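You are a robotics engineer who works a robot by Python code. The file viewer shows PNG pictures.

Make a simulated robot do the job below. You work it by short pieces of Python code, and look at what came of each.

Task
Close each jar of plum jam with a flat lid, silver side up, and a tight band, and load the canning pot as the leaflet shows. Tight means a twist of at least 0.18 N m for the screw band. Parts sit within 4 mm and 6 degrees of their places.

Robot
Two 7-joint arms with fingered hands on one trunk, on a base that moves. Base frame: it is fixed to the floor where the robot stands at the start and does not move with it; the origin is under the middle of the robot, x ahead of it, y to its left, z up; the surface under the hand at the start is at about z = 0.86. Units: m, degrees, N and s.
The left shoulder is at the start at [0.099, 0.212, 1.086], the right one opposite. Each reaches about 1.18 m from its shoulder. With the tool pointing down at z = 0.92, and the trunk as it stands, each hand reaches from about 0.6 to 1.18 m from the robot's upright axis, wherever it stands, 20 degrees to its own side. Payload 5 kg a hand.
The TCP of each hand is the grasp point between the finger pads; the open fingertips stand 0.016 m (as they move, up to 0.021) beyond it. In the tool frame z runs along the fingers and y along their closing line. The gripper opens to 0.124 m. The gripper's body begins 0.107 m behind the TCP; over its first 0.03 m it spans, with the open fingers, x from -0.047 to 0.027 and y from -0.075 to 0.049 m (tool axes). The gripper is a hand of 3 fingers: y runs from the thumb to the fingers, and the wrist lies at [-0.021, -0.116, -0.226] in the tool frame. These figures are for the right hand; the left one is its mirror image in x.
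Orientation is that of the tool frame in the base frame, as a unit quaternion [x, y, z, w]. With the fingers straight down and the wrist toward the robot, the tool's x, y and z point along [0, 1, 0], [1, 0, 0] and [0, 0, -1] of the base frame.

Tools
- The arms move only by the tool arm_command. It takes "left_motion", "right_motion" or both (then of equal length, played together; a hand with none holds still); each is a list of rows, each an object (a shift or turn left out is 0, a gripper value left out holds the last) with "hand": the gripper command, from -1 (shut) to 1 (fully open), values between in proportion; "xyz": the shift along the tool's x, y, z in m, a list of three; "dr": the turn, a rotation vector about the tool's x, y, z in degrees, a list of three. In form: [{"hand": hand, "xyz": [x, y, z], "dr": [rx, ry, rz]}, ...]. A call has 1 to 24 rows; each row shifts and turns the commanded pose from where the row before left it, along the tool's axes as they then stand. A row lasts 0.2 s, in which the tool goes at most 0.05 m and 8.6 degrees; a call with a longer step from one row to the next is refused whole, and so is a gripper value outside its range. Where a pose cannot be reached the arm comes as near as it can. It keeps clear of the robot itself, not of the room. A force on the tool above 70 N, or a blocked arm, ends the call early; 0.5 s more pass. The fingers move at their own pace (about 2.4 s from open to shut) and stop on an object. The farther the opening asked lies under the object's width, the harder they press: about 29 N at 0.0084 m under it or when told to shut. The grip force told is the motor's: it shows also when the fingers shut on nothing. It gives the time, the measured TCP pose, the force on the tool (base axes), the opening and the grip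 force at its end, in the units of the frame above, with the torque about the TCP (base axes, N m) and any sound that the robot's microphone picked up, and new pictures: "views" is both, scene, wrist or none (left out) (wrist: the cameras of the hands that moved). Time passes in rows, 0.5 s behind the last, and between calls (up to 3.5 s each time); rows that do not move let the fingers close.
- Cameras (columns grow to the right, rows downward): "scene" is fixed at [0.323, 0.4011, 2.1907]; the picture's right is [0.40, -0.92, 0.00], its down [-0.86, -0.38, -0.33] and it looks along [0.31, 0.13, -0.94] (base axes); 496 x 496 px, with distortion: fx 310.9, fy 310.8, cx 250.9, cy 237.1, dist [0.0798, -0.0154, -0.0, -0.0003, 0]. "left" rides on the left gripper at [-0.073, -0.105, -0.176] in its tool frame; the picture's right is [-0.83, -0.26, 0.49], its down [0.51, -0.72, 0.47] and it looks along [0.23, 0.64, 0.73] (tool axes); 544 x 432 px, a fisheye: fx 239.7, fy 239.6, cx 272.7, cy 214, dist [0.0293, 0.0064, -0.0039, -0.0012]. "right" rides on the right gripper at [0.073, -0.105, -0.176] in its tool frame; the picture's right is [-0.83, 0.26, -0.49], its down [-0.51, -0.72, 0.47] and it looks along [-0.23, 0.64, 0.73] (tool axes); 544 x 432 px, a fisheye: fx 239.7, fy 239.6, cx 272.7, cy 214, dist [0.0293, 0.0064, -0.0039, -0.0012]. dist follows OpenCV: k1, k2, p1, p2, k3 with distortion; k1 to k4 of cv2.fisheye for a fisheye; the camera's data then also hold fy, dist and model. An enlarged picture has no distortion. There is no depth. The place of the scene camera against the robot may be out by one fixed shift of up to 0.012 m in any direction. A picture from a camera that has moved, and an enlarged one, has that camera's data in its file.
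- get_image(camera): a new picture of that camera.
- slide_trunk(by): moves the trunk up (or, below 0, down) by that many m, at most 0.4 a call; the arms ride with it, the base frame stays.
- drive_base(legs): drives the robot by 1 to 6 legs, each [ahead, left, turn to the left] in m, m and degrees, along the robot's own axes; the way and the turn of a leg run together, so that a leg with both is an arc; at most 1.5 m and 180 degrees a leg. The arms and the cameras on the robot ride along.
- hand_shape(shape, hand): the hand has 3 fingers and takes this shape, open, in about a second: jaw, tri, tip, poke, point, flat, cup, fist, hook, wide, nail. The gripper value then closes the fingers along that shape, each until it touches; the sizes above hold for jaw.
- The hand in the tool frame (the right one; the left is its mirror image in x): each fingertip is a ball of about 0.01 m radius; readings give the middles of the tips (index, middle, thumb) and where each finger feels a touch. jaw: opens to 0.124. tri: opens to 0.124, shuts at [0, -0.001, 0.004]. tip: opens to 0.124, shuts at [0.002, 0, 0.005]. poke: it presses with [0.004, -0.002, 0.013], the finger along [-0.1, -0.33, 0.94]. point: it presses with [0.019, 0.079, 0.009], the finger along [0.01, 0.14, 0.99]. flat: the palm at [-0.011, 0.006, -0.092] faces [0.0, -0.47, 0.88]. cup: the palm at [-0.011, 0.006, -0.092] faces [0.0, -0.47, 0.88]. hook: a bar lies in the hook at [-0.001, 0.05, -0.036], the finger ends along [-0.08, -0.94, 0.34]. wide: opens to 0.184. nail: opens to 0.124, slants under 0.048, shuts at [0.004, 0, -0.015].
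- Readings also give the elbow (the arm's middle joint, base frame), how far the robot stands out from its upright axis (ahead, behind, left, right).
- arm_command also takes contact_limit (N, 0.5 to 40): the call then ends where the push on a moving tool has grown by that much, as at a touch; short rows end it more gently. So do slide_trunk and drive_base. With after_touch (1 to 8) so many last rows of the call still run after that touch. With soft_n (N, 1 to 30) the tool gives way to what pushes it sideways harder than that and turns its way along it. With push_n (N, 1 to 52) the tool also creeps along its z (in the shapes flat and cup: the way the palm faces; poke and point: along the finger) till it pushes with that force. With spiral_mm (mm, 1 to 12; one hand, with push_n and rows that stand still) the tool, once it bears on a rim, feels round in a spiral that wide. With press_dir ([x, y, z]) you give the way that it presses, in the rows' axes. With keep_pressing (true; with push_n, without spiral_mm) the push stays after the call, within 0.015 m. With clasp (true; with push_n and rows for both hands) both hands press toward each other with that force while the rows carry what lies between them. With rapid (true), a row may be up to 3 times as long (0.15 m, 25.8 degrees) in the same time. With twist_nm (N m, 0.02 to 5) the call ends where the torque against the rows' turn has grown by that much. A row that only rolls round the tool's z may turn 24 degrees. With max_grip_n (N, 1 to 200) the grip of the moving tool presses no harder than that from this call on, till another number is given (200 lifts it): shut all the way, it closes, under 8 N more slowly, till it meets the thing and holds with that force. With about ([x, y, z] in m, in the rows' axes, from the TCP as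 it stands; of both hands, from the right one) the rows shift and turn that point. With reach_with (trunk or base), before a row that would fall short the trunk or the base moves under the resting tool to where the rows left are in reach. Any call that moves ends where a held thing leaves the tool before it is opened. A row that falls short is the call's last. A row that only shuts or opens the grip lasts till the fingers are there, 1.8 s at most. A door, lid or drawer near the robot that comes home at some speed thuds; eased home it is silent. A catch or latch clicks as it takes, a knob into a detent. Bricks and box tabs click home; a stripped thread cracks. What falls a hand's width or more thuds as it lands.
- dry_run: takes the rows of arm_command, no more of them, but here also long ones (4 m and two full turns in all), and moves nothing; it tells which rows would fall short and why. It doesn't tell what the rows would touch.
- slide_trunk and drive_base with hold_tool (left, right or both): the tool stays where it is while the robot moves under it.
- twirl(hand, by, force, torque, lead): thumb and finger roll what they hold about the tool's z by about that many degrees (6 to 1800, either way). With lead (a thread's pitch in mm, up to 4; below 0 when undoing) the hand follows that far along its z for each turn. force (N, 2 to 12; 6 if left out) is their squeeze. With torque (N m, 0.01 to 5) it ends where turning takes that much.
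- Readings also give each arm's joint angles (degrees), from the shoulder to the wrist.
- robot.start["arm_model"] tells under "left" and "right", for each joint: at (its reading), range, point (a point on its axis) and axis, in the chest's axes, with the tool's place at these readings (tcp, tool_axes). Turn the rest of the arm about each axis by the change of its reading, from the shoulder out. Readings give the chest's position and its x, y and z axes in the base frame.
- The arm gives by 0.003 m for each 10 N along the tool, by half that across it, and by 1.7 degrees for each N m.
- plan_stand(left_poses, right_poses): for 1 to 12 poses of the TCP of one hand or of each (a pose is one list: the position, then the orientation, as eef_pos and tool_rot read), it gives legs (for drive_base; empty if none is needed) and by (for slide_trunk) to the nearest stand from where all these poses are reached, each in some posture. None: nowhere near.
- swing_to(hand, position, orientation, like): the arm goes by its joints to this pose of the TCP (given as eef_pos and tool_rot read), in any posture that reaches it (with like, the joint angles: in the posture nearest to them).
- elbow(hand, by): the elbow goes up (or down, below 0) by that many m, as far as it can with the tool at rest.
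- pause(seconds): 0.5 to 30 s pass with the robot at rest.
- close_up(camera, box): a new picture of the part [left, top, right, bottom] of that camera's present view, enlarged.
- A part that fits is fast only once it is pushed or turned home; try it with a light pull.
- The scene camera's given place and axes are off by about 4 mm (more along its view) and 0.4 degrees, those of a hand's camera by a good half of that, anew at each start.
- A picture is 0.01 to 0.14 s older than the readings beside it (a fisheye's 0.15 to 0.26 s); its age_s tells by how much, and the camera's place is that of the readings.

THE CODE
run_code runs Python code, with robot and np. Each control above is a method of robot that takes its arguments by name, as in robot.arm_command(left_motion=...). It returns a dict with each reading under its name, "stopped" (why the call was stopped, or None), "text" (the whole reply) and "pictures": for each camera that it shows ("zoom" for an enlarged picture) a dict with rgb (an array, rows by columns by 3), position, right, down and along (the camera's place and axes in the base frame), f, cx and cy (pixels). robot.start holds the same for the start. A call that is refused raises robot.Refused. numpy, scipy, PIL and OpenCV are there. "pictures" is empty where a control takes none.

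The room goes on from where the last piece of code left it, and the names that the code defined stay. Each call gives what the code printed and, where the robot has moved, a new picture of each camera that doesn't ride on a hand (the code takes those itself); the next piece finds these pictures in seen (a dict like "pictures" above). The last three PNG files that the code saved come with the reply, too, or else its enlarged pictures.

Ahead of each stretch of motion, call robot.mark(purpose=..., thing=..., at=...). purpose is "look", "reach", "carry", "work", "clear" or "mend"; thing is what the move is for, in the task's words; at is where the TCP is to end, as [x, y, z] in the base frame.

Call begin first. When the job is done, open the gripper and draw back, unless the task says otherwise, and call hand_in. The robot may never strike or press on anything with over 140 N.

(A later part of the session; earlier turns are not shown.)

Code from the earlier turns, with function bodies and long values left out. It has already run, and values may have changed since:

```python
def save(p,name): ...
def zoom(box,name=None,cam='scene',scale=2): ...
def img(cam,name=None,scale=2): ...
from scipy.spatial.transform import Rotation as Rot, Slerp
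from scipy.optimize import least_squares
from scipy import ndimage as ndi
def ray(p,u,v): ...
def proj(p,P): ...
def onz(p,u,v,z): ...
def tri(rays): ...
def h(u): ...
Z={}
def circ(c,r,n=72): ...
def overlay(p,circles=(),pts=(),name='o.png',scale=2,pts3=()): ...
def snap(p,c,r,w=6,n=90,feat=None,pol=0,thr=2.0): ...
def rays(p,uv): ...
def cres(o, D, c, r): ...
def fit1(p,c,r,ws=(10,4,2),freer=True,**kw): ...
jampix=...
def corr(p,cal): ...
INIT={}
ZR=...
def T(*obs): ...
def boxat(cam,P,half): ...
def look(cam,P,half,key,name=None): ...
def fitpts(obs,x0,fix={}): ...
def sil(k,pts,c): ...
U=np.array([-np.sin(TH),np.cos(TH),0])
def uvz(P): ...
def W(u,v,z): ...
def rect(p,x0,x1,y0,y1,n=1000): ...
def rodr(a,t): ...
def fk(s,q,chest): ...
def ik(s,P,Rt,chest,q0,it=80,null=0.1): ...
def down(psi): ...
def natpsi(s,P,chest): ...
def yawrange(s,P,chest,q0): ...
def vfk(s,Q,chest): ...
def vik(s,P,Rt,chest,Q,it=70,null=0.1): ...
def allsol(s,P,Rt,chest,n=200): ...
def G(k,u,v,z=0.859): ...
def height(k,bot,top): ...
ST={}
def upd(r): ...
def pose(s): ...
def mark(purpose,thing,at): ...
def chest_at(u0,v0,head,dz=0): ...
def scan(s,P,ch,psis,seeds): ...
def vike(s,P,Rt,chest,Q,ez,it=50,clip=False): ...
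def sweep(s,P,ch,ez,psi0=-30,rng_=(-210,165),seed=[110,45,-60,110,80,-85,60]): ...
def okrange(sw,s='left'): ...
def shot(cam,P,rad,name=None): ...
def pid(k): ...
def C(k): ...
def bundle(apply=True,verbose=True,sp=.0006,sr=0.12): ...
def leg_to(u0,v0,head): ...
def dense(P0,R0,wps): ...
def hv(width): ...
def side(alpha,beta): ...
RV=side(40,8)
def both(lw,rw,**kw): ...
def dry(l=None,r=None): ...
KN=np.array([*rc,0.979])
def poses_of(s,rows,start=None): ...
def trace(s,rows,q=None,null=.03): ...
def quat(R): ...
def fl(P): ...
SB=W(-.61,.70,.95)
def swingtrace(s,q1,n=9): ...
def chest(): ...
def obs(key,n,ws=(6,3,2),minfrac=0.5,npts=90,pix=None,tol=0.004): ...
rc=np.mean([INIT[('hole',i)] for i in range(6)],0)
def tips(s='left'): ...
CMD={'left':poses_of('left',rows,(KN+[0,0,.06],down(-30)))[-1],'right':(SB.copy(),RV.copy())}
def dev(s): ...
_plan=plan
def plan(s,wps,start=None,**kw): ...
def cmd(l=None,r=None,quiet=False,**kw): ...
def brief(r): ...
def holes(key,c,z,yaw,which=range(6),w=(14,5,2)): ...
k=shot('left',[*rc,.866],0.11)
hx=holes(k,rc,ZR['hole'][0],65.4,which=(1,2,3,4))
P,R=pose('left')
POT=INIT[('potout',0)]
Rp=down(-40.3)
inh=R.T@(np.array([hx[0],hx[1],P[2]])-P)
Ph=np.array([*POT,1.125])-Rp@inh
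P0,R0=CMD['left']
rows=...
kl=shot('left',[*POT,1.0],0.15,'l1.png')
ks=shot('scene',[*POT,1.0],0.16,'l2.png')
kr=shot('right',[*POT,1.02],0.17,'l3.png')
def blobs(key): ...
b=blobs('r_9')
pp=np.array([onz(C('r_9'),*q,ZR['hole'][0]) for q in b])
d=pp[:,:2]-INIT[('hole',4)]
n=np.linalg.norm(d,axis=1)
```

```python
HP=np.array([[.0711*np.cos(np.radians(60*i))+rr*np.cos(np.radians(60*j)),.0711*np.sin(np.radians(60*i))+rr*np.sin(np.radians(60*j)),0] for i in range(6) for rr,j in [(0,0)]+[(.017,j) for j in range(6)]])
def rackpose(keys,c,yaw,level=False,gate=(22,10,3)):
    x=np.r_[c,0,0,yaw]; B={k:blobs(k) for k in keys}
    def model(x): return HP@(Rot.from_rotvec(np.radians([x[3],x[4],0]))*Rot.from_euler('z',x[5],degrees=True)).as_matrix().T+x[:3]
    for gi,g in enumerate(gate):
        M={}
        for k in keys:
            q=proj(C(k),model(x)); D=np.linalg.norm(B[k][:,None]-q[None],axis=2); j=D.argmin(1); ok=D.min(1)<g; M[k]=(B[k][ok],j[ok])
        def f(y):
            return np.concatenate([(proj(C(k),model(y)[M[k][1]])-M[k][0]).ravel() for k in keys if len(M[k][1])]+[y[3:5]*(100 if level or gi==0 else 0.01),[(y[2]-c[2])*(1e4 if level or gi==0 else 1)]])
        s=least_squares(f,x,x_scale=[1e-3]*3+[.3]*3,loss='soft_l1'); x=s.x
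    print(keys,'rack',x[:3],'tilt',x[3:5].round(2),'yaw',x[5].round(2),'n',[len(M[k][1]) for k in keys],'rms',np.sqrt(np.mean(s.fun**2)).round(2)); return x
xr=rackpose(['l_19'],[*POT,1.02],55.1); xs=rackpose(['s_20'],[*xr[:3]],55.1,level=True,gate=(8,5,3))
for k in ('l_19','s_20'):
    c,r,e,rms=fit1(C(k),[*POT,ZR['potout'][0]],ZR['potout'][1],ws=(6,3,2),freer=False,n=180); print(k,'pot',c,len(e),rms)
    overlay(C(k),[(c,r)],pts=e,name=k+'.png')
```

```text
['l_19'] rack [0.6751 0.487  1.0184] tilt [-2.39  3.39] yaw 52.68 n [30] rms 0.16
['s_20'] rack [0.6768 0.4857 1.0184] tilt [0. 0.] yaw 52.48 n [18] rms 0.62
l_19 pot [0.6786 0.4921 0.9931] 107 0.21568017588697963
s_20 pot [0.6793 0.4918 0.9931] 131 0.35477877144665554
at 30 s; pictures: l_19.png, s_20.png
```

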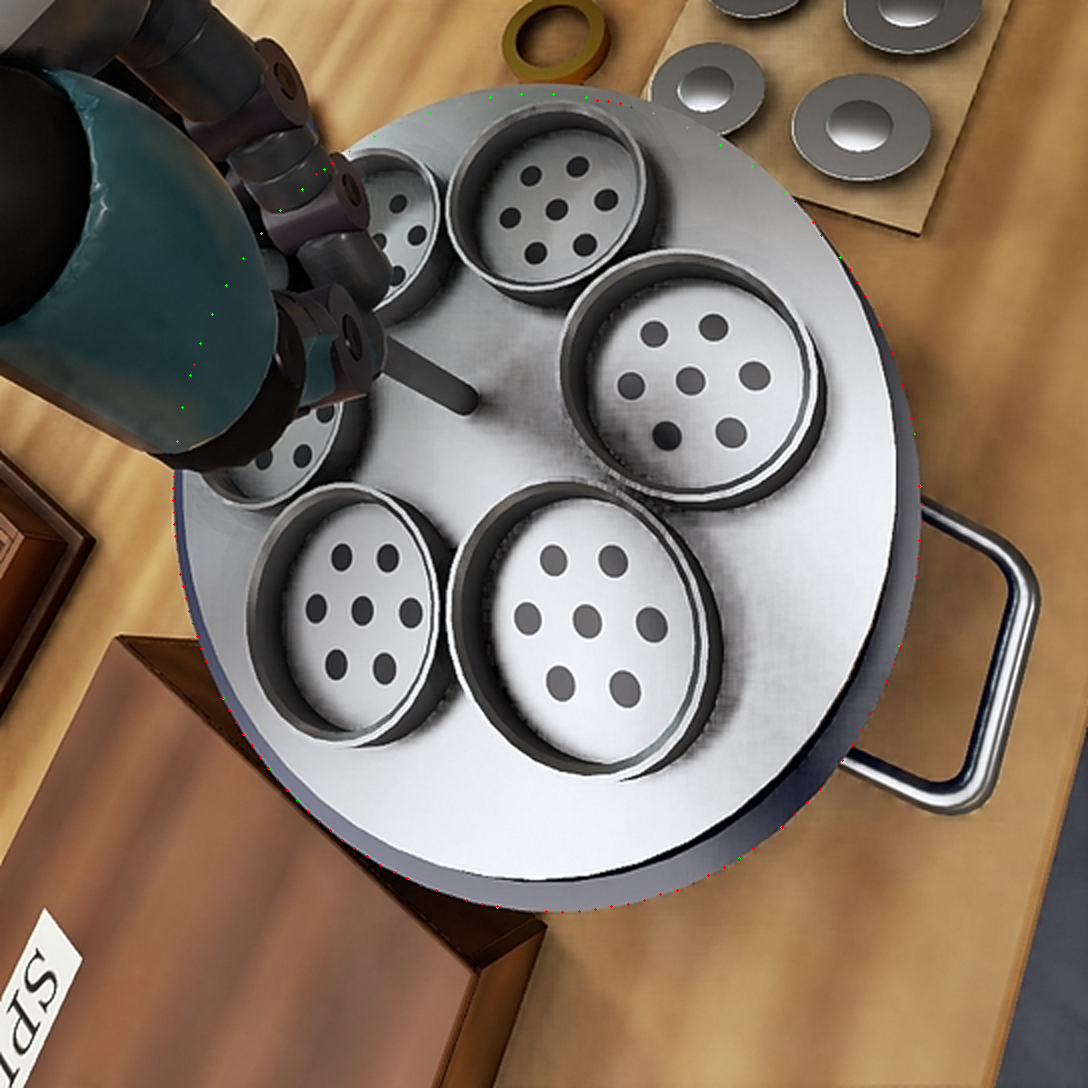

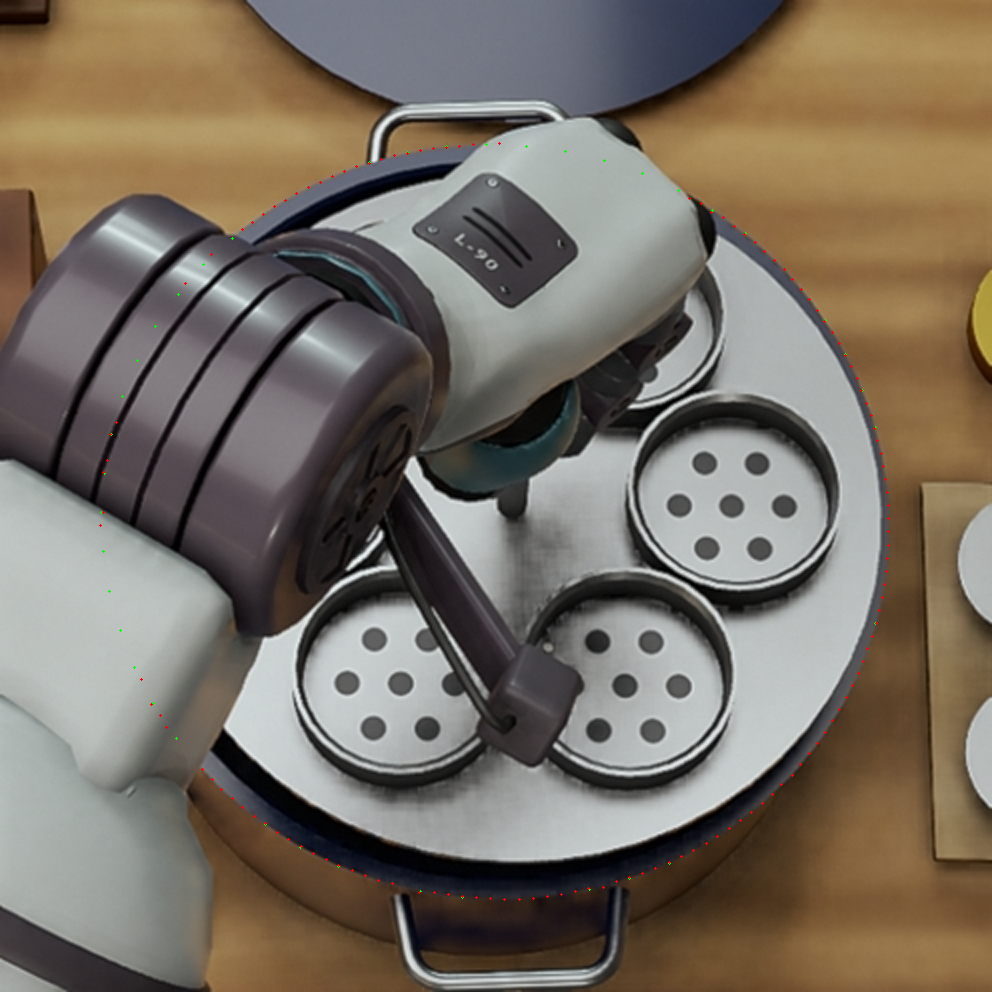

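```python
def moved(s,c_from,c_to,Rd):
    """commanded pose after turning the held thing by Rd about c_from and putting that point at c_to"""
    P,R=CMD[s]; return np.array(c_to)+Rd@(P-np.array(c_from)),Rd@R
Rn=(Rot.from_rotvec(np.radians([xr[3],xr[4],0]))*Rot.from_euler('z',xr[5],degrees=True)); Rd=(Rot.from_euler('z',55.1,degrees=True)*Rn.inv()).as_matrix()
P1,R1=moved('left',xr[:3],[0.6785,0.4924,1.012],Rd)
rows=plan('left',[(P1,R1,{'v':.006})]); print(len(rows)); r=cmd(rows)
kl=shot('left',[*POT,1.0],0.15,'l1.png'); xr=rackpose([kl],[*POT,1.012],55.1)
c,r_,e,rms=fit1(C(kl),[*POT,ZR['potout'][0]],ZR['potout'][1],ws=(6,3,2),freer=False,n=180); print('pot',c,len(e),rms)
```

```text
2
 dev left [ 0.1 -1.3 -0. ] [ 0.23 -0.13  0.09]
t 31.2 stopped: None
  l uvz [0.167  0.8129 1.1183] psi -37.9 F [-0.6, 0.4, -4.0] T [-0.05, 0.03, 0.03] w 0.0071 g 29.2 q [100  91 -60 113  97 -62  -6] elb [0.45 0.34 1.25]
  r uvz [-0.6096  0.7005  0.9487] psi -49.7 F [-0.3, 0.5, -0.5] T [0.02, -0.01, -0.01] w 0.1237 g 0.0 q [-44 104  25 128 126  53  39] elb [-0.91  0.21  1.25]
   left_touch : [None, [0.0137, 0.0161, 0.0047], [0.0008, -0.0048, 0.0026]]
   left joints allow a turn about the tool's z of : [170.0, -100.0]
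['l_22'] rack [0.6814 0.4948 1.014 ] tilt [ 0.37 -1.74] yaw 57.09 n [31] rms 0.1
pot [0.68   0.4928 0.9931] 115 0.3566040423043801
at 31 s; pictures: scene, l1.png
```

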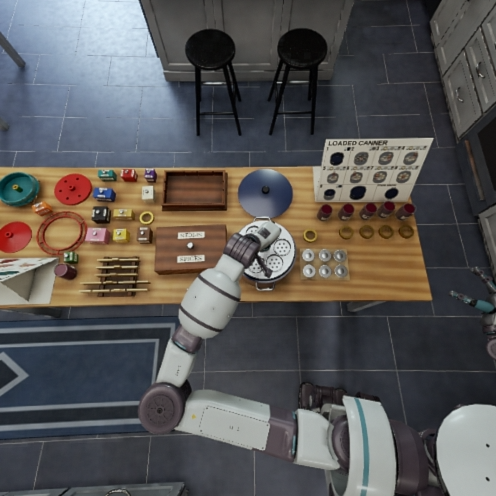

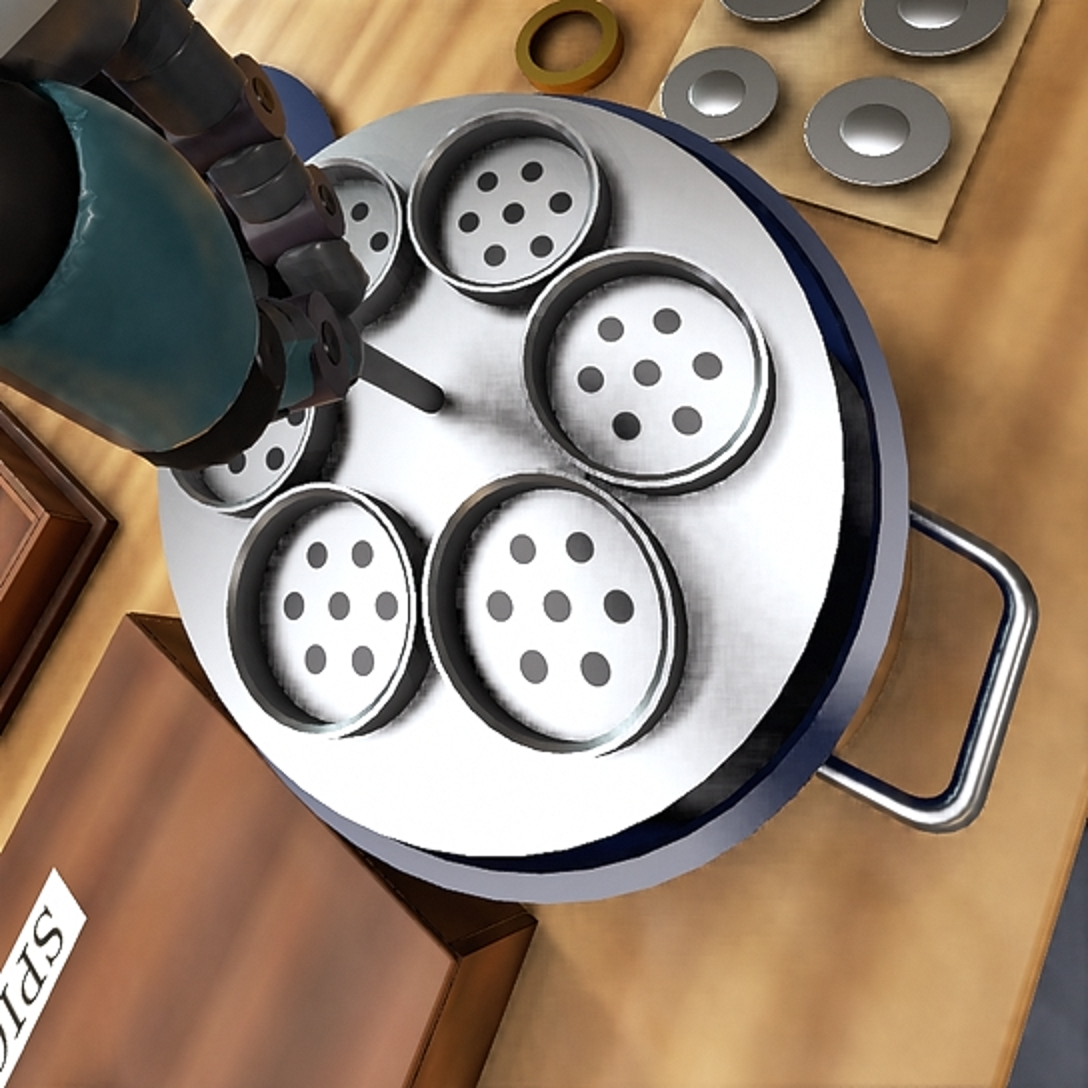

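```python
for i in range(2):
    kl=shot('left',[*POT,1.0],0.15); xr=rackpose([kl],[*POT,1.012],55.1)
r=upd(robot.get_image(camera='left')); print(r['text'][:300])
```

```text
['l_23'] rack [0.6814 0.4948 1.014 ] tilt [ 0.38 -1.72] yaw 57.09 n [31] rms 0.09
['l_24'] rack [0.6814 0.4948 1.014 ] tilt [ 0.38 -1.73] yaw 57.09 n [31] rms 0.1
taken
at 31 s; pictures: 125_zoom.png, 127_zoom.png
```

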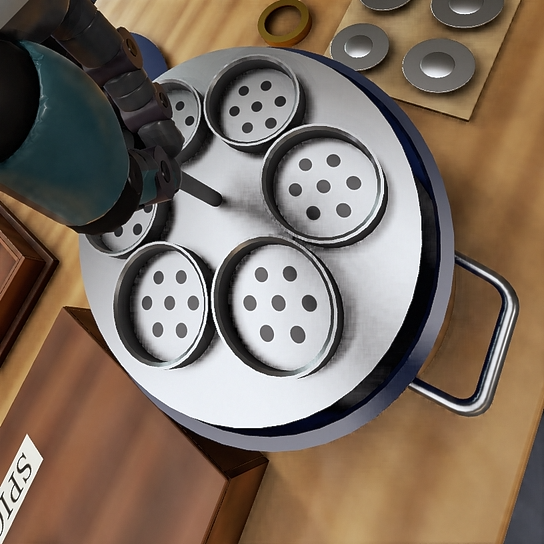

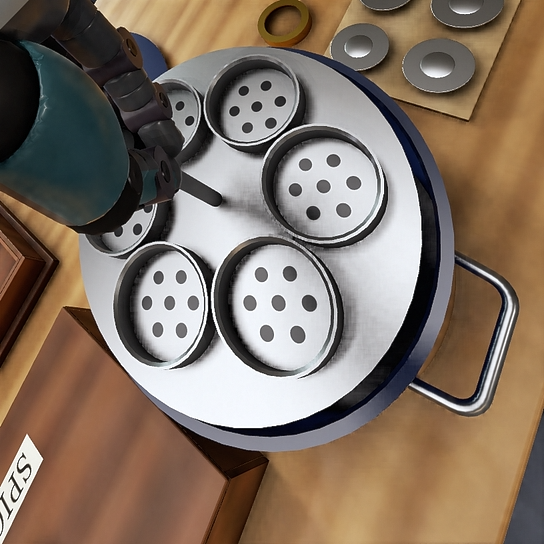

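```python
r=upd(robot.pause(seconds=0.7)); brief(r)
kl=shot('left',[*POT,1.0],0.15); xr=rackpose([kl],[*POT,1.012],55.1); print(ST['left_fingertips'])
```

```text
t 31.9 stopped: None
  l uvz [0.1673 0.8143 1.118 ] psi -37.9 F [0.5, 0.2, -4.2] T [-0.04, 0.01, -0.02] w 0.0071 g 29.2 q [100  91 -60 113  97 -62  -6] elb [0.45 0.34 1.24]
  r uvz [-0.6097  0.7007  0.9487] psi -49.7 F [-0.3, -0.4, 0.2] T [-0.07, -0.02, -0.03] w 0.1237 g 0.1 q [-44 104  25 128 126  53  39] elb [-0.91  0.21  1.25]
   left_mean force : [-0.16, 0.28, -4.06]
   left_touch : [None, [0.0141, 0.0163, 0.0045], [0.0012, -0.0055, 0.0028]]
   right_mean force : [-0.06, -0.19, 0.24]
['l_25'] rack [0.682  0.4954 1.0127] tilt [ 0.34 -1.59] yaw 57.03 n [31] rms 0.1
[[-0.0094, 0.0009, 0.0016], [0.0168, 0.0209, 0.0058], [-0.0003, -0.0116, 0.0025]]
at 32 s; pictures: scene, 131_zoom.png
```

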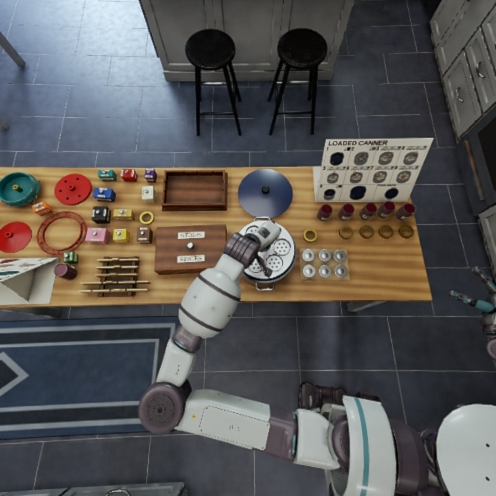

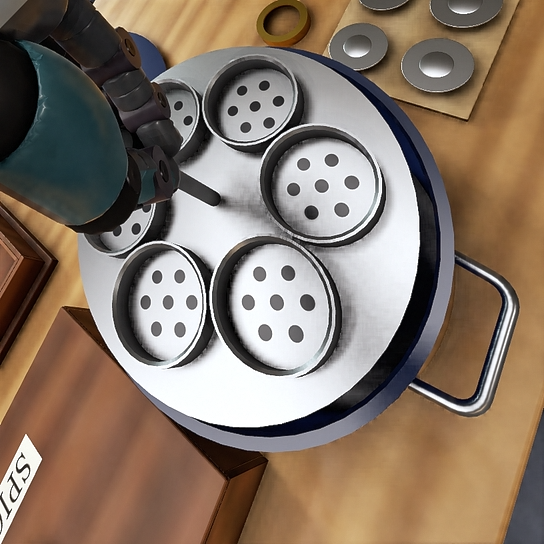

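```python
c,r_,e,rms=fit1(C(kl),[*POT,ZR['potout'][0]],ZR['potout'][1],ws=(6,3,2),freer=False,n=180); print('pot',c)
Rd=Rot.from_euler('z',-1.5,degrees=True).as_matrix()
P1,R1=moved('left',xr[:3],[c[0],c[1],xr[2]-.004],Rd)
rows=plan('left',[(P1,R1,{'v':.004}),(P1-[0,0,.146],R1,{'v':.012})]); print(len(rows))
r=cmd(rows,contact_limit=3.5)
kl=shot('left',[*POT,0.93],0.17,'l1.png'); P,R=pose('left'); xr=rackpose([kl],[*POT,P[2]-.105],55.1)
```

```text
pot [0.6799 0.4929 0.9931]
14
 dev left [-1.8 -0.   8. ] [ 0.13 -0.04  0.03]
 resync left
t 38.5 stopped: stopped in row 14 (left hand): the force on the tool changed by as much as was asked; the commanded pose now lies on the row's line, as far along as the tool got
  l uvz [0.164  0.811  0.9763] psi -39.4 F [-0.4, -0.4, -2.8] T [-0.08, 0.09, -0.01] w 0.0078 g 28.7 q [ 90  93 -67 115  92 -45 -10] elb [0.45 0.33 1.24]
  r uvz [-0.6096  0.7007  0.9486] psi -49.7 F [0.3, 0.6, -0.4] T [0.04, 0.01, -0.01] w 0.1237 g 0.1 q [-41 104  24 129 127  53  39] elb [-0.91  0.21  1.25]
   left_touch : [None, [0.015, 0.016, 0.005], [0.0028, -0.0053, 0.0024]]
   left joints allow a turn about the tool's z of : [170.0, -160.0]
   stopped in row 14 (left hand) : the force on the tool changed by as much as was asked; the commanded pose now lies on the row's line, as far along as the tool got
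['l_26'] rack [0.6788 0.4927 0.8724] tilt [-0.02 -0.25] yaw 53.99 n [29] rms 0.1
at 39 s; pictures: scene, l1.png
```

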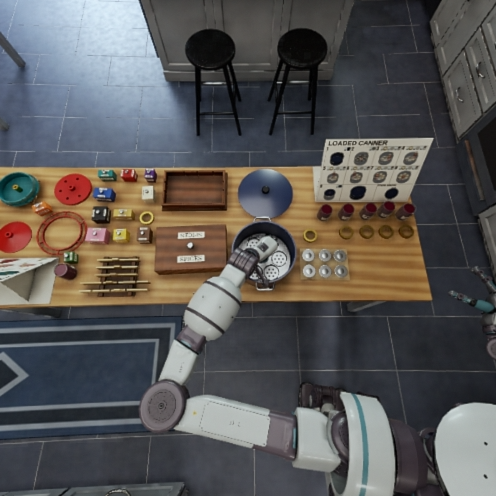

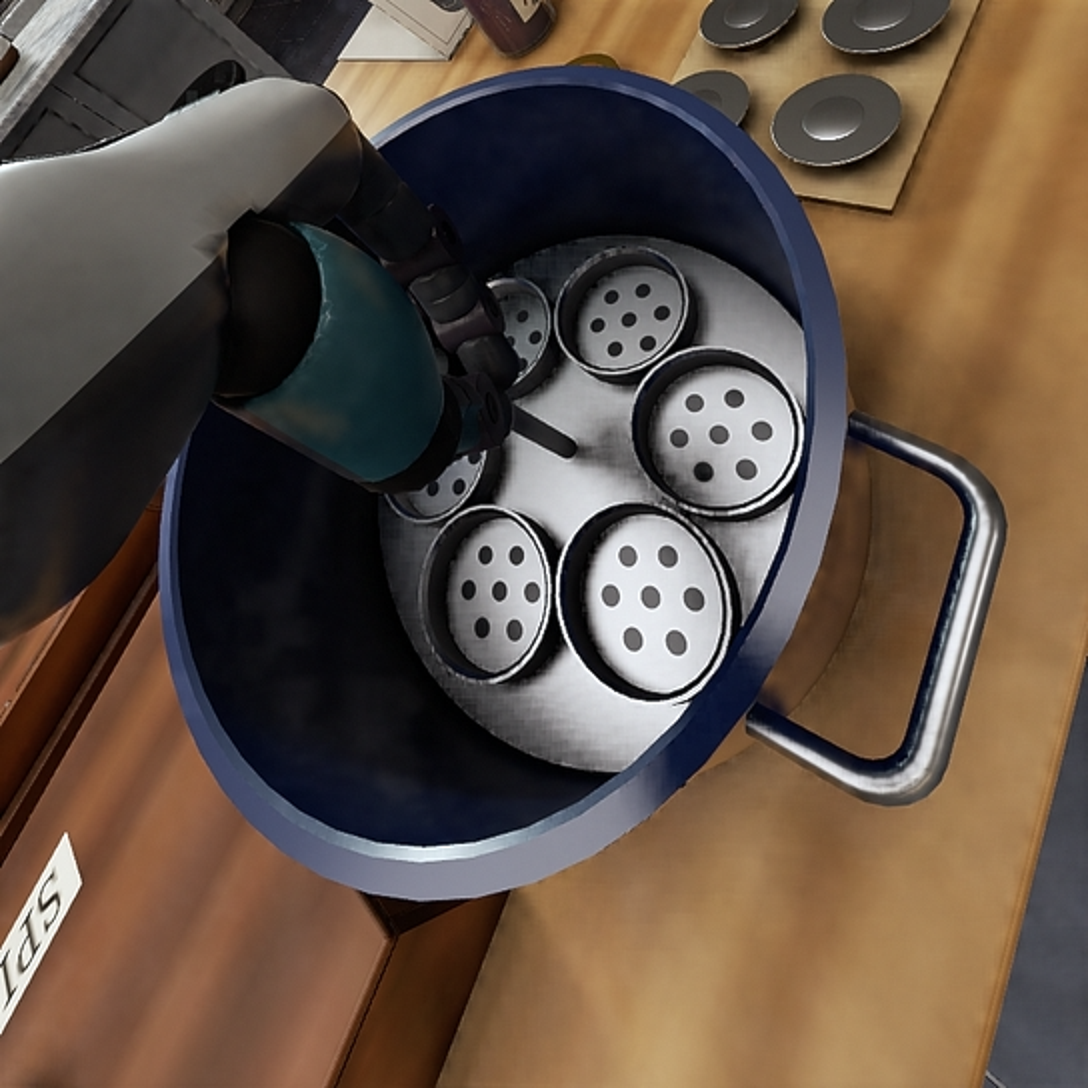

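```python
import re
CMD['left']=(np.r_[P1[:2],pose('left')[0][2]],R1)
def cmd(l=None,r=None,quiet=False,**kw):
    if l: kw['left_motion']=l
    if r: kw['right_motion']=r
    res=upd(robot.arm_command(**kw))
    for s,rows in (('left',l),('right',r)):
        if rows:
            seq=[CMD[s]]+poses_of(s,rows,CMD[s]); CMD[s]=seq[-1]
            if res['stopped'] and 'after_touch' not in kw:
                P,R=pose(s); best=None
                for (a,Ra),(b,Rb) in zip(seq[:-1],seq[1:]):
                    rv=Rot.from_matrix(Ra.T@Rb).as_rotvec()
                    for t in np.linspace(0,1,41):
                        p=a+(b-a)*t; Rr=Ra@Rot.from_rotvec(rv*t).as_matrix(); e=np.linalg.norm(p-P)**2+(0.1*Rot.from_matrix(Rr.T@R).magnitude())**2
                        if best is None or e<best[0]: best=(e,p,Rr)
                CMD[s]=best[1:]
            d=dev(s)
            if not quiet: print(' dev',s,*d)
            if np.linalg.norm(d[0])>6 or np.linalg.norm(d[1])>3: CMD[s]=pose(s); print(' resync',s)
    if not quiet: brief(res)
    return res
q=np.radians(ST['right_joint angles'])[None]
for ez in (1.2,1.15,1.1,1.05,1.0,0.97):
    q,e,p=vike('right',SB,RV[None],chest(),q,ez,it=40); print(ez,np.degrees(q[0]).round(),e.round(4),uvz(p[0,3]).round(2))
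    if ez==1.0: qlow=np.degrees(q[0])
WS=W(-.32,.70,.893)
rr=plan('right',[(WS+[0,0,.035]-U*.06,RV,{'r':.05}),(WS,RV)]); trace('right',rr,q=qlow)
for i,o in enumerate(jampix): print(i,T(*o))
print(fitpts([('r_j0',[(385,285),(530,205),(650,222),(740,258),(600,510),(680,518),(500,475)]),('l_j0',[(257,405),(300,312),(400,245),(520,203),(580,220),(600,265),(330,464),(450,428),(540,368)])],[.98,.32,.945,.027]))
```

```text
1.2 [-68.  98.  54. 129. 128.  47.  32.] [0.] [-0.91  0.17  1.2 ]
1.15 [-133.   97.  123.  129.  130.   40.   24.] [0.] [-0.9   0.13  1.15]
1.1 [-161.  104.  156.  129.  135.   34.   14.] [0.] [-0.89  0.09  1.1 ]
1.05 [-169.  111.  168.  129.  142.   28.    2.] [0.] [-0.87  0.07  1.05]
1.0 [-172.  119.  175.  129.  153.   24.  -14.] [0.] [-0.84  0.04  1.  ]
0.97 [-173.  123.  178.  129.  162.   22.  -26.] [0.] [-0.81  0.03  0.97]
1 [-65 100  50 130 129  50  31] 0.0 elb [-0.91  0.19  1.2 ] wr [-0.65  0.45  0.96] 0.457
2 [-61 106  44 132 131  57  30] 0.0 elb [-0.9   0.23  1.21] wr [-0.61  0.45  0.95] 0.442
3 [-61 114  41 134 134  67  28] 0.0 elb [-0.89  0.3   1.21] wr [-0.56  0.45  0.95] 0.427
4 [-62 122  40 135 138  76  27] 0.0 elb [-0.87  0.36  1.2 ] wr [-0.52  0.45  0.94] 0.418
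5 [-64 130  40 136 141  84  27] 0.0 elb [-0.83  0.42  1.19] wr [-0.47  0.45  0.94] 0.414
6 [-65 140  39 135 145  92  28] 0.0 elb [-0.78  0.49  1.18] wr [-0.42  0.45  0.93] 0.422
7 [-65 146  38 133 148  95  30] 0.008 elb [-0.75  0.52  1.18] wr [-0.4   0.45  0.92] 0.431
8 [-65 146  38 133 148  93  30] 0.019 elb [-0.75  0.52  1.18] wr [-0.4   0.46  0.92] 0.432
0 (array([0.9792, 0.3178, 0.9371]), array([0.0007, 0.0006, 0.0009]))
1 (array([1.0194, 0.2312, 0.9372]), array([0.0004, 0.0009, 0.0012]))
2 (array([1.0616, 0.1437, 0.9358]), array([0.0008, 0.0008, 0.0009]))
3 (array([1.1013, 0.0748, 0.9362]), array([0.0002, 0.0002, 0.0002]))
4 (array([ 1.1235, -0.0049,  0.9359]), array([0.0006, 0.0007, 0.0011]))
(array([0.979 , 0.3175, 0.9425, 0.027 ]), array([-1. , -0.1, -0.4,  0.8,  1. , -0.1,  2.3,  0.5,  2.3, -1.6, -0.2, -1.1, -0.2, -0.8, -1.7, -0.1]))
at 39 s; pictures: none, as the robot has not moved
```

```python
JAR={0:np.array([0.9792,0.3178]),1:np.array([1.0194,0.2312]),2:np.array([1.0616,0.1437]),3:np.array([1.1013,0.0748]),4:np.array([1.1235,-0.0049])}
RV=side(60,11); WS=W(-.35,.69,.894)
XO=0.003   # a round thing is centred this far along the left tool's x
def grasp(c,z,psi): R=down(psi); return np.array([c[0],c[1],z])-R[:,0]*XO,R
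rw=[(WS+[0,0,.04]-U*.05,RV,{'r':.04,'hand':hv(.09),'v':.035}),(WS,RV,{'v':.015})]
Pg,Rg=grasp(JAR[0],.940,-10); P0,R0=CMD['left']
lw=[(np.r_[P0[:2],1.06],R0,{'r':.03}),(Pg+[0,0,.11],Rg,{'r':.07,'hand':hv(.078)}),(Pg,Rg,{'v':.025})]
l,r_=both(lw,rw); dry(l,r_); trace('right',r_); trace('left',l)
```

```text
14 rows; ['every row is in reach']
1 [-41 106  23 129 126  54  39] 0.0 elb [-0.91  0.23  1.25] wr [-0.66  0.45  0.96] 0.461
2 [-42 109  22 130 126  56  39] 0.0 elb [-0.9   0.25  1.26] wr [-0.65  0.46  0.96] 0.455
3 [-43 112  22 131 126  57  40] 0.0 elb [-0.9   0.28  1.26] wr [-0.63  0.46  0.96] 0.45
4 [-44 116  22 132 126  59  39] 0.0 elb [-0.89  0.3   1.27] wr [-0.61  0.46  0.96] 0.445
5 [-45 119  23 132 126  60  39] 0.0 elb [-0.88  0.33  1.27] wr [-0.6   0.46  0.96] 0.44
6 [-46 122  24 133 127  61  39] 0.0 elb [-0.87  0.35  1.27] wr [-0.58  0.47  0.96] 0.437
7 [-48 125  25 133 127  61  38] 0.0 elb [-0.86  0.38  1.27] wr [-0.56  0.47  0.95] 0.435
8 [-49 128  26 133 128  63  37] 0.0 elb [-0.84  0.4   1.27] wr [-0.54  0.47  0.95] 0.435
9 [-51 130  27 133 129  63  37] 0.0 elb [-0.84  0.41  1.26] wr [-0.53  0.48  0.95] 0.436
10 [-52 131  28 132 129  64  37] 0.0 elb [-0.83  0.43  1.26] wr [-0.52  0.48  0.94] 0.438
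11 [-54 133  29 132 130  66  36] 0.0 elb [-0.82  0.44  1.25] wr [-0.51  0.48  0.93] 0.441
12 [-55 134  29 132 130  67  35] 0.0 elb [-0.82  0.45  1.24] wr [-0.5   0.48  0.93] 0.444
13 [-57 135  30 131 131  68  35] 0.0 elb [-0.81  0.46  1.23] wr [-0.5   0.48  0.92] 0.448
14 [-58 136  31 131 131  69  34] 0.0 elb [-0.8   0.46  1.22] wr [-0.49  0.48  0.91] 0.451
1 [ 90  93 -66 115  93 -47  -9] 0.0 elb [0.46 0.33 1.24] wr [0.25 0.72 1.21] 0.555
2 [ 93  93 -63 115  94 -52  -9] 0.0 elb [0.46 0.33 1.24] wr [0.25 0.72 1.25] 0.555
3 [ 95  89 -60 115  91 -57  -2] 0.0 elb [0.45 0.36 1.23] wr [0.22 0.74 1.28] 0.559
4 [ 96  82 -59 114  83 -61   8] 0.0 elb [0.43 0.41 1.21] wr [0.18 0.76 1.28] 0.565
5 [ 97  76 -59 112  77 -64  17] 0.0 elb [0.41 0.45 1.19] wr [0.13 0.79 1.28] 0.576
6 [ 98  69 -60 109  71 -68  24] 0.0 elb [0.38 0.5  1.18] wr [0.09 0.81 1.28] 0.592
7 [100  63 -61 106  66 -72  30] 0.0 elb [0.35 0.54 1.17] wr [0.04 0.84 1.28] 0.613
8 [102  56 -63 102  62 -74  35] 0.0 elb [0.31 0.58 1.16] wr [-0.    0.87  1.28] 0.637
9 [103  51 -64  97  58 -76  40] 0.0 elb [0.28 0.61 1.16] wr [-0.04  0.89  1.27] 0.663
10 [102  48 -65  95  56 -76  42] 0.0 elb [0.26 0.62 1.15] wr [-0.07  0.91  1.25] 0.676
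11 [101  47 -66  94  54 -75  44] 0.0 elb [0.25 0.62 1.14] wr [-0.07  0.91  1.23] 0.682
12 [100  47 -67  93  53 -73  44] 0.0 elb [0.25 0.62 1.13] wr [-0.08  0.91  1.2 ] 0.684
13 [ 98  47 -68  93  52 -71  45] 0.0 elb [0.25 0.62 1.12] wr [-0.08  0.91  1.18] 0.686
14 [ 97  47 -68  93  51 -70  45] 0.0 elb [0.25 0.62 1.12] wr [-0.08  0.91  1.17] 0.687
at 39 s; pictures: scene
```

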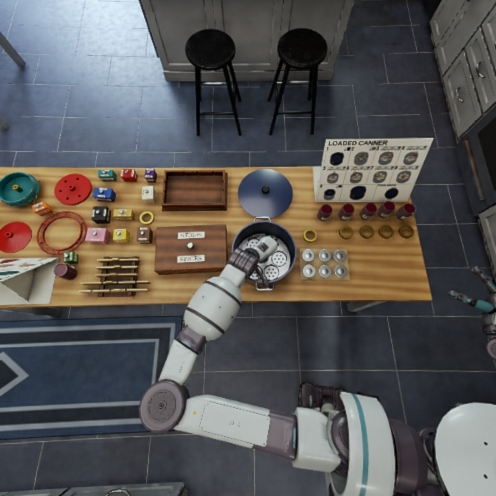

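```python
mark('clear','rack',np.r_[P0[:2],1.06])
r=cmd([{'hand':hv(.05)}],quiet=True)
mark('reach','jar of plum jam',Pg)
r=cmd(l,r_)
print(ST['left_fingertips'],ST['right_fingertips'])
kl=shot('left',[*JAR[0],.925],0.06,'l1.png'); ks=shot('scene',[*POT,.93],0.16,'l2.png'); img('right','l3.png'); print(kl,ks)
xr=rackpose([ks],[*POT,.8724],54,level=True,gate=(8,5,3))
```

```text
dev left [-0.3  0.2  0.2] [ 0.15  0.05 -0.08]
 dev right [ 1.  -2.1 -0.8] [-0.19 -0.26  0.31]
t 43.7 stopped: None
  l uvz [-0.1165  1.0229  0.9402] psi -10.1 F [-0.2, 0.6, 0.5] T [0.01, 0.03, 0.0] w 0.0771 g 0.1 q [ 97  47 -68  93  51 -70  45] elb [0.25 0.62 1.12]
  r uvz [-0.349   0.6879  0.8932] psi -29.7 F [0.2, -0.7, 0.0] T [-0.02, -0.02, 0.02] w 0.0913 g 0.1 q [-60 134  34 131 131  67  32] elb [-0.81  0.45  1.21]
   left joints allow a turn about the tool's z of : [180.0, -150.0]
   right joints allow a turn about the tool's z of : [160.0, -360.0]
[[-0.0091, 0.0495, 0.0044], [0.0159, 0.0487, 0.0053], [-0.0001, -0.0496, 0.0038]] [[0.0089, 0.0551, 0.0049], [-0.0145, 0.0554, 0.0055], [-0.0002, -0.056, 0.003]]
l_27 s_28
['s_28'] rack [0.6769 0.4912 0.8724] tilt [0. 0.] yaw 53.94 n [18] rms 0.16
at 44 s; pictures: scene, l1.png, l2.png, l3.png
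```

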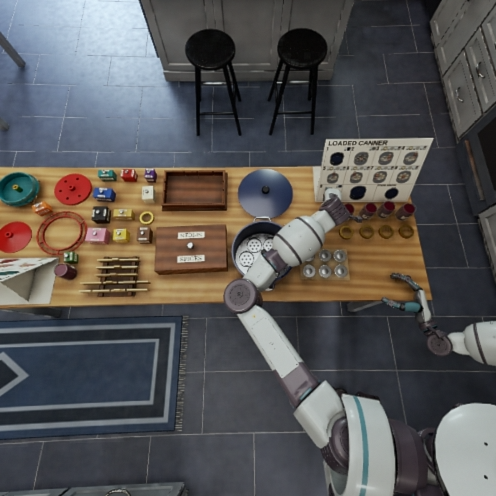

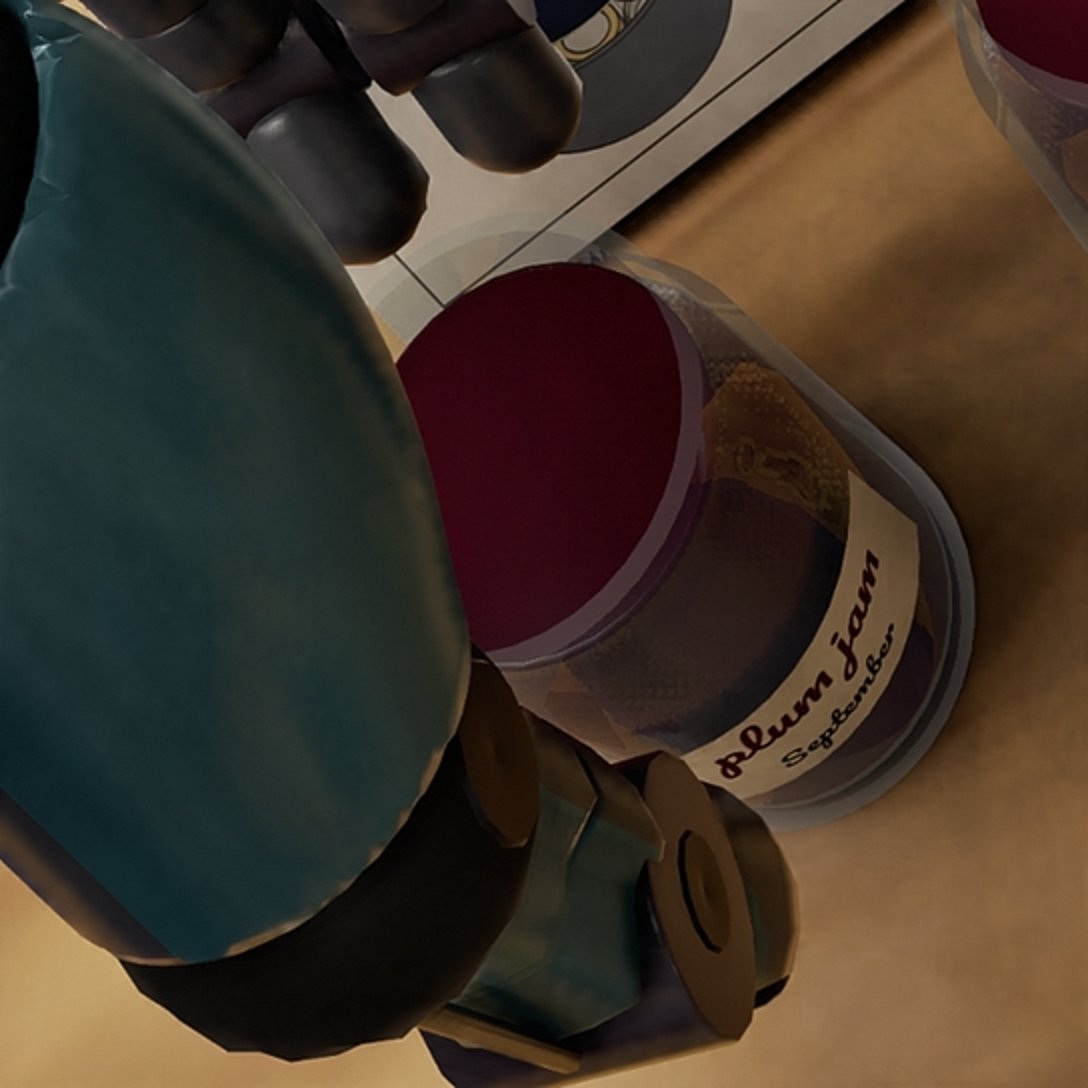

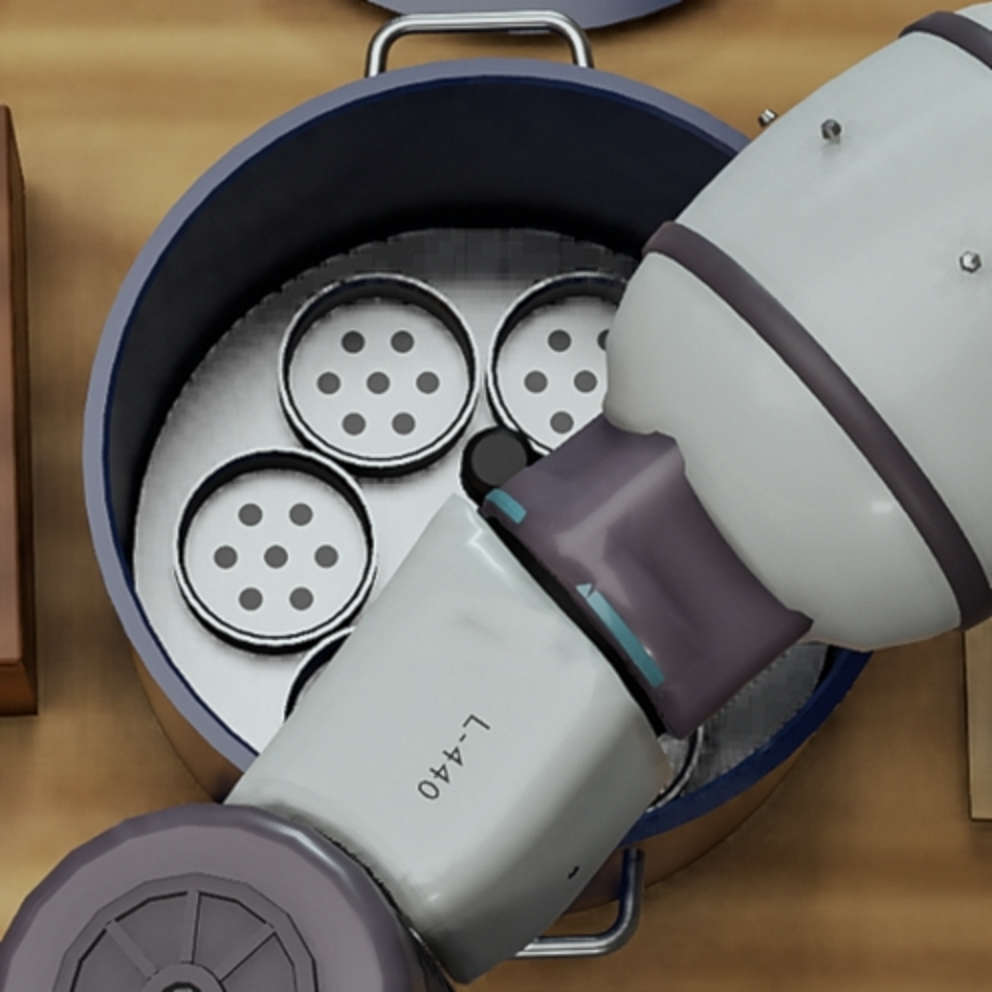

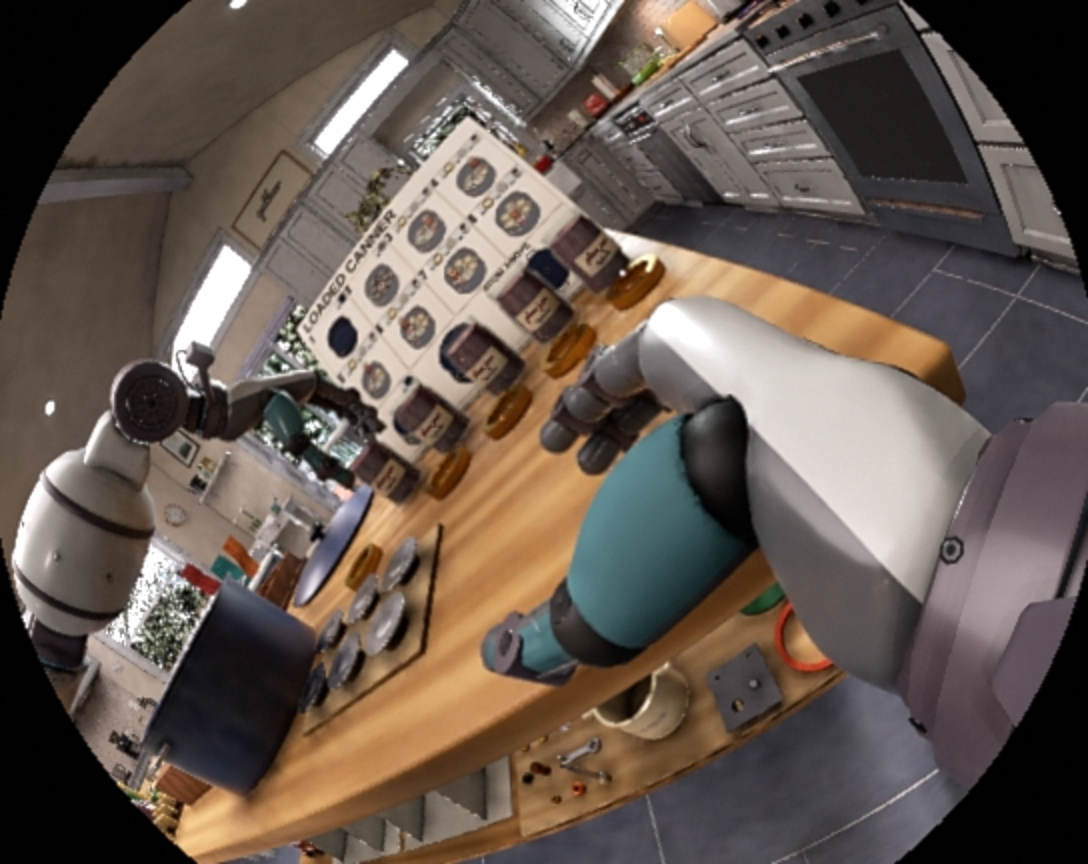

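```python
rim=[(368,300),(440,232),(530,212),(600,228),(668,290),(700,380),(697,460),(660,548),(590,625),(500,663)]
x,res=fitpts([('l_27',rim)],[*JAR[0],.9425,.027],{2:.9425}); print(x,res)
x,res=fitpts([('l_27',[(400,360),(470,285),(560,263),(630,278),(708,430),(680,550),(600,640)])],[*JAR[0],.933,.024],{2:.9328}); print(x,res)
P,R=pose('left'); print('in hand',R.T@(x[:3]-P))
overlay(C('l_27'),[([*JAR[0],.9425],.027),([*JAR[0],.9328],.0241),([*JAR[0],.862],.0295)],name='l1.png',pts3=list(tips()))
Z['r_x']=img('right'); p=C('r_x')
_,_,pts_,_=fk('left',np.radians(ST['left_joint angles']),chest()); E,Wr=pts_[3],pts_[5]
for uv in [(152,515),(148,560),(14,560),(125,600)]:
    o,d=ray(p,h(uv[0]),h(uv[1])); a=(Wr-E)/np.linalg.norm(Wr-E); n=np.cross(d,a); n/=np.linalg.norm(n); t=np.linalg.lstsq(np.c_[a,-d],o-E,rcond=None)[0]; print(abs((o-E)@n).round(3),(t[0]/np.linalg.norm(Wr-E)).round(2))
```

```text
[0.981  0.3158 0.9425 0.0263] [-1.1  3.   0.5 -1.2 -2.2 -0.2  1.7  1.4  0.8 -2. ]
[0.9813 0.3168 0.9328 0.024 ] [-2.1  1.9 -0.1  0.6 -1.6  0.2  0.9]
in hand [0.0018 0.0016 0.0074]
0.064 0.76
0.08 0.66
0.053 0.5
0.074 0.55
at 44 s; pictures: l1.png
```

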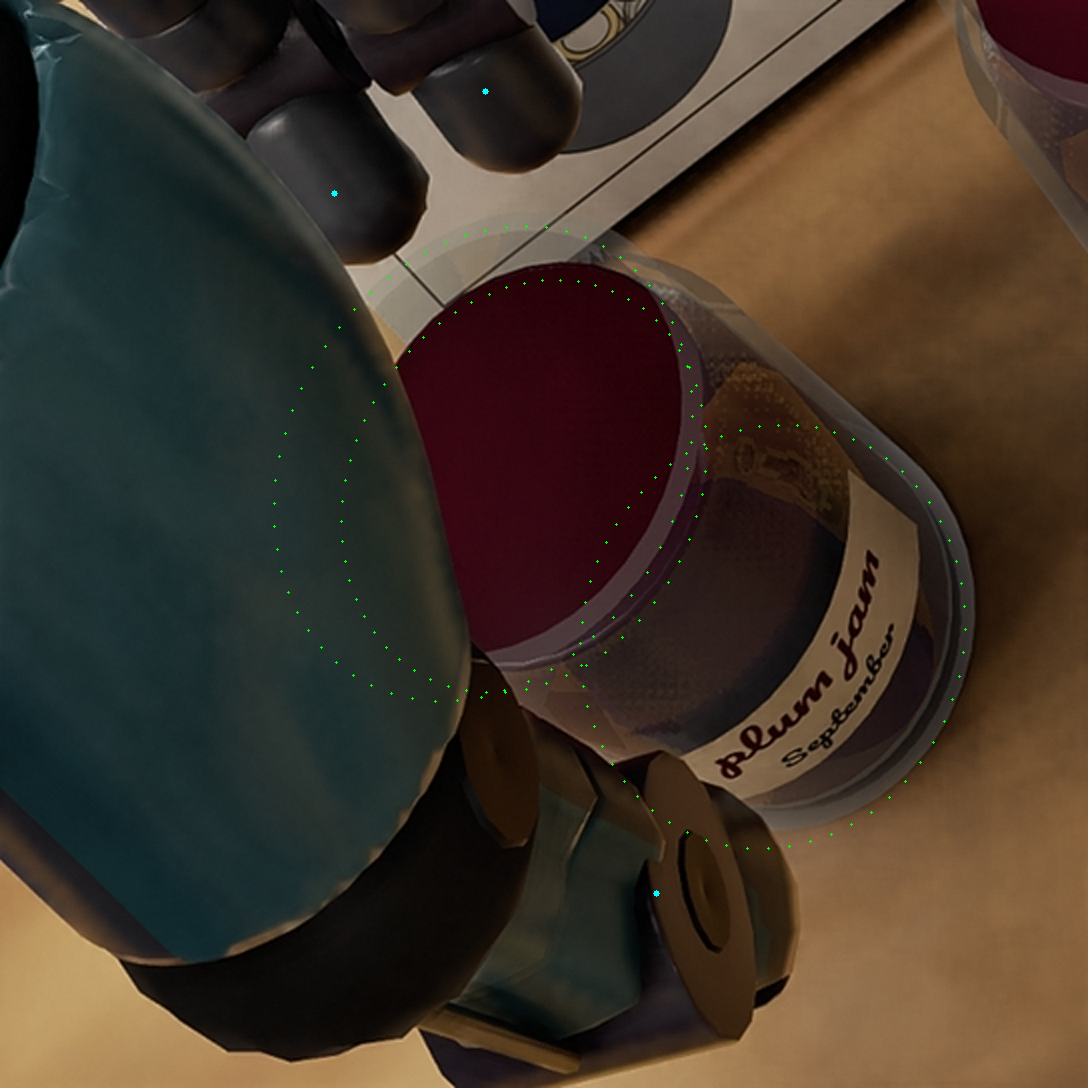

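```python
def incircle(s='left',rad=None):
    t=np.array(ST[s+'_fingertips']); f=(lambda x:np.hypot(t[:,0]-x[0],t[:,1]-x[1])-x[2]); x=least_squares(f,[0,0,.04],x_scale=1e-3).x; return x
r=cmd([{'hand':-1}]); print(ST['left_fingertips'],incircle())
kl=shot('left',[*JAR[0],.925],0.06,'l1.png')
```

```text
dev left [-0.6 -0.   0.4] [ 0.05  0.1  -0.08]
t 45.8 stopped: None
  l uvz [-0.1169  1.0227  0.9404] psi -10.1 F [-0.5, 0.8, 0.4] T [-0.01, 0.0, -0.02] w 0.0446 g 28.9 q [ 97  47 -68  93  51 -70  45] elb [0.25 0.62 1.12]
  r uvz [-0.3494  0.6878  0.8934] psi -29.7 F [0.4, -0.8, -0.5] T [0.04, -0.03, -0.01] w 0.0913 g 0.1 q [-60 134  34 131 131  67  32] elb [-0.82  0.45  1.22]
   left_mean force : [0.63, 0.08, 0.32]
   left_touch : [[-0.0062, 0.0265, 0.0062], [0.0121, 0.0266, 0.0049], [0.0012, -0.0258, 0.0044]]
   right_mean force : [-0.28, -0.13, -0.1]
   left joints allow a turn about the tool's z of : [180.0, -150.0]
[[-0.0086, 0.0326, 0.005], [0.0162, 0.0338, 0.0042], [-0.0001, -0.0322, 0.0033]] [0.0053 0.0015 0.0341]
at 46 s; pictures: scene, l1.png
```

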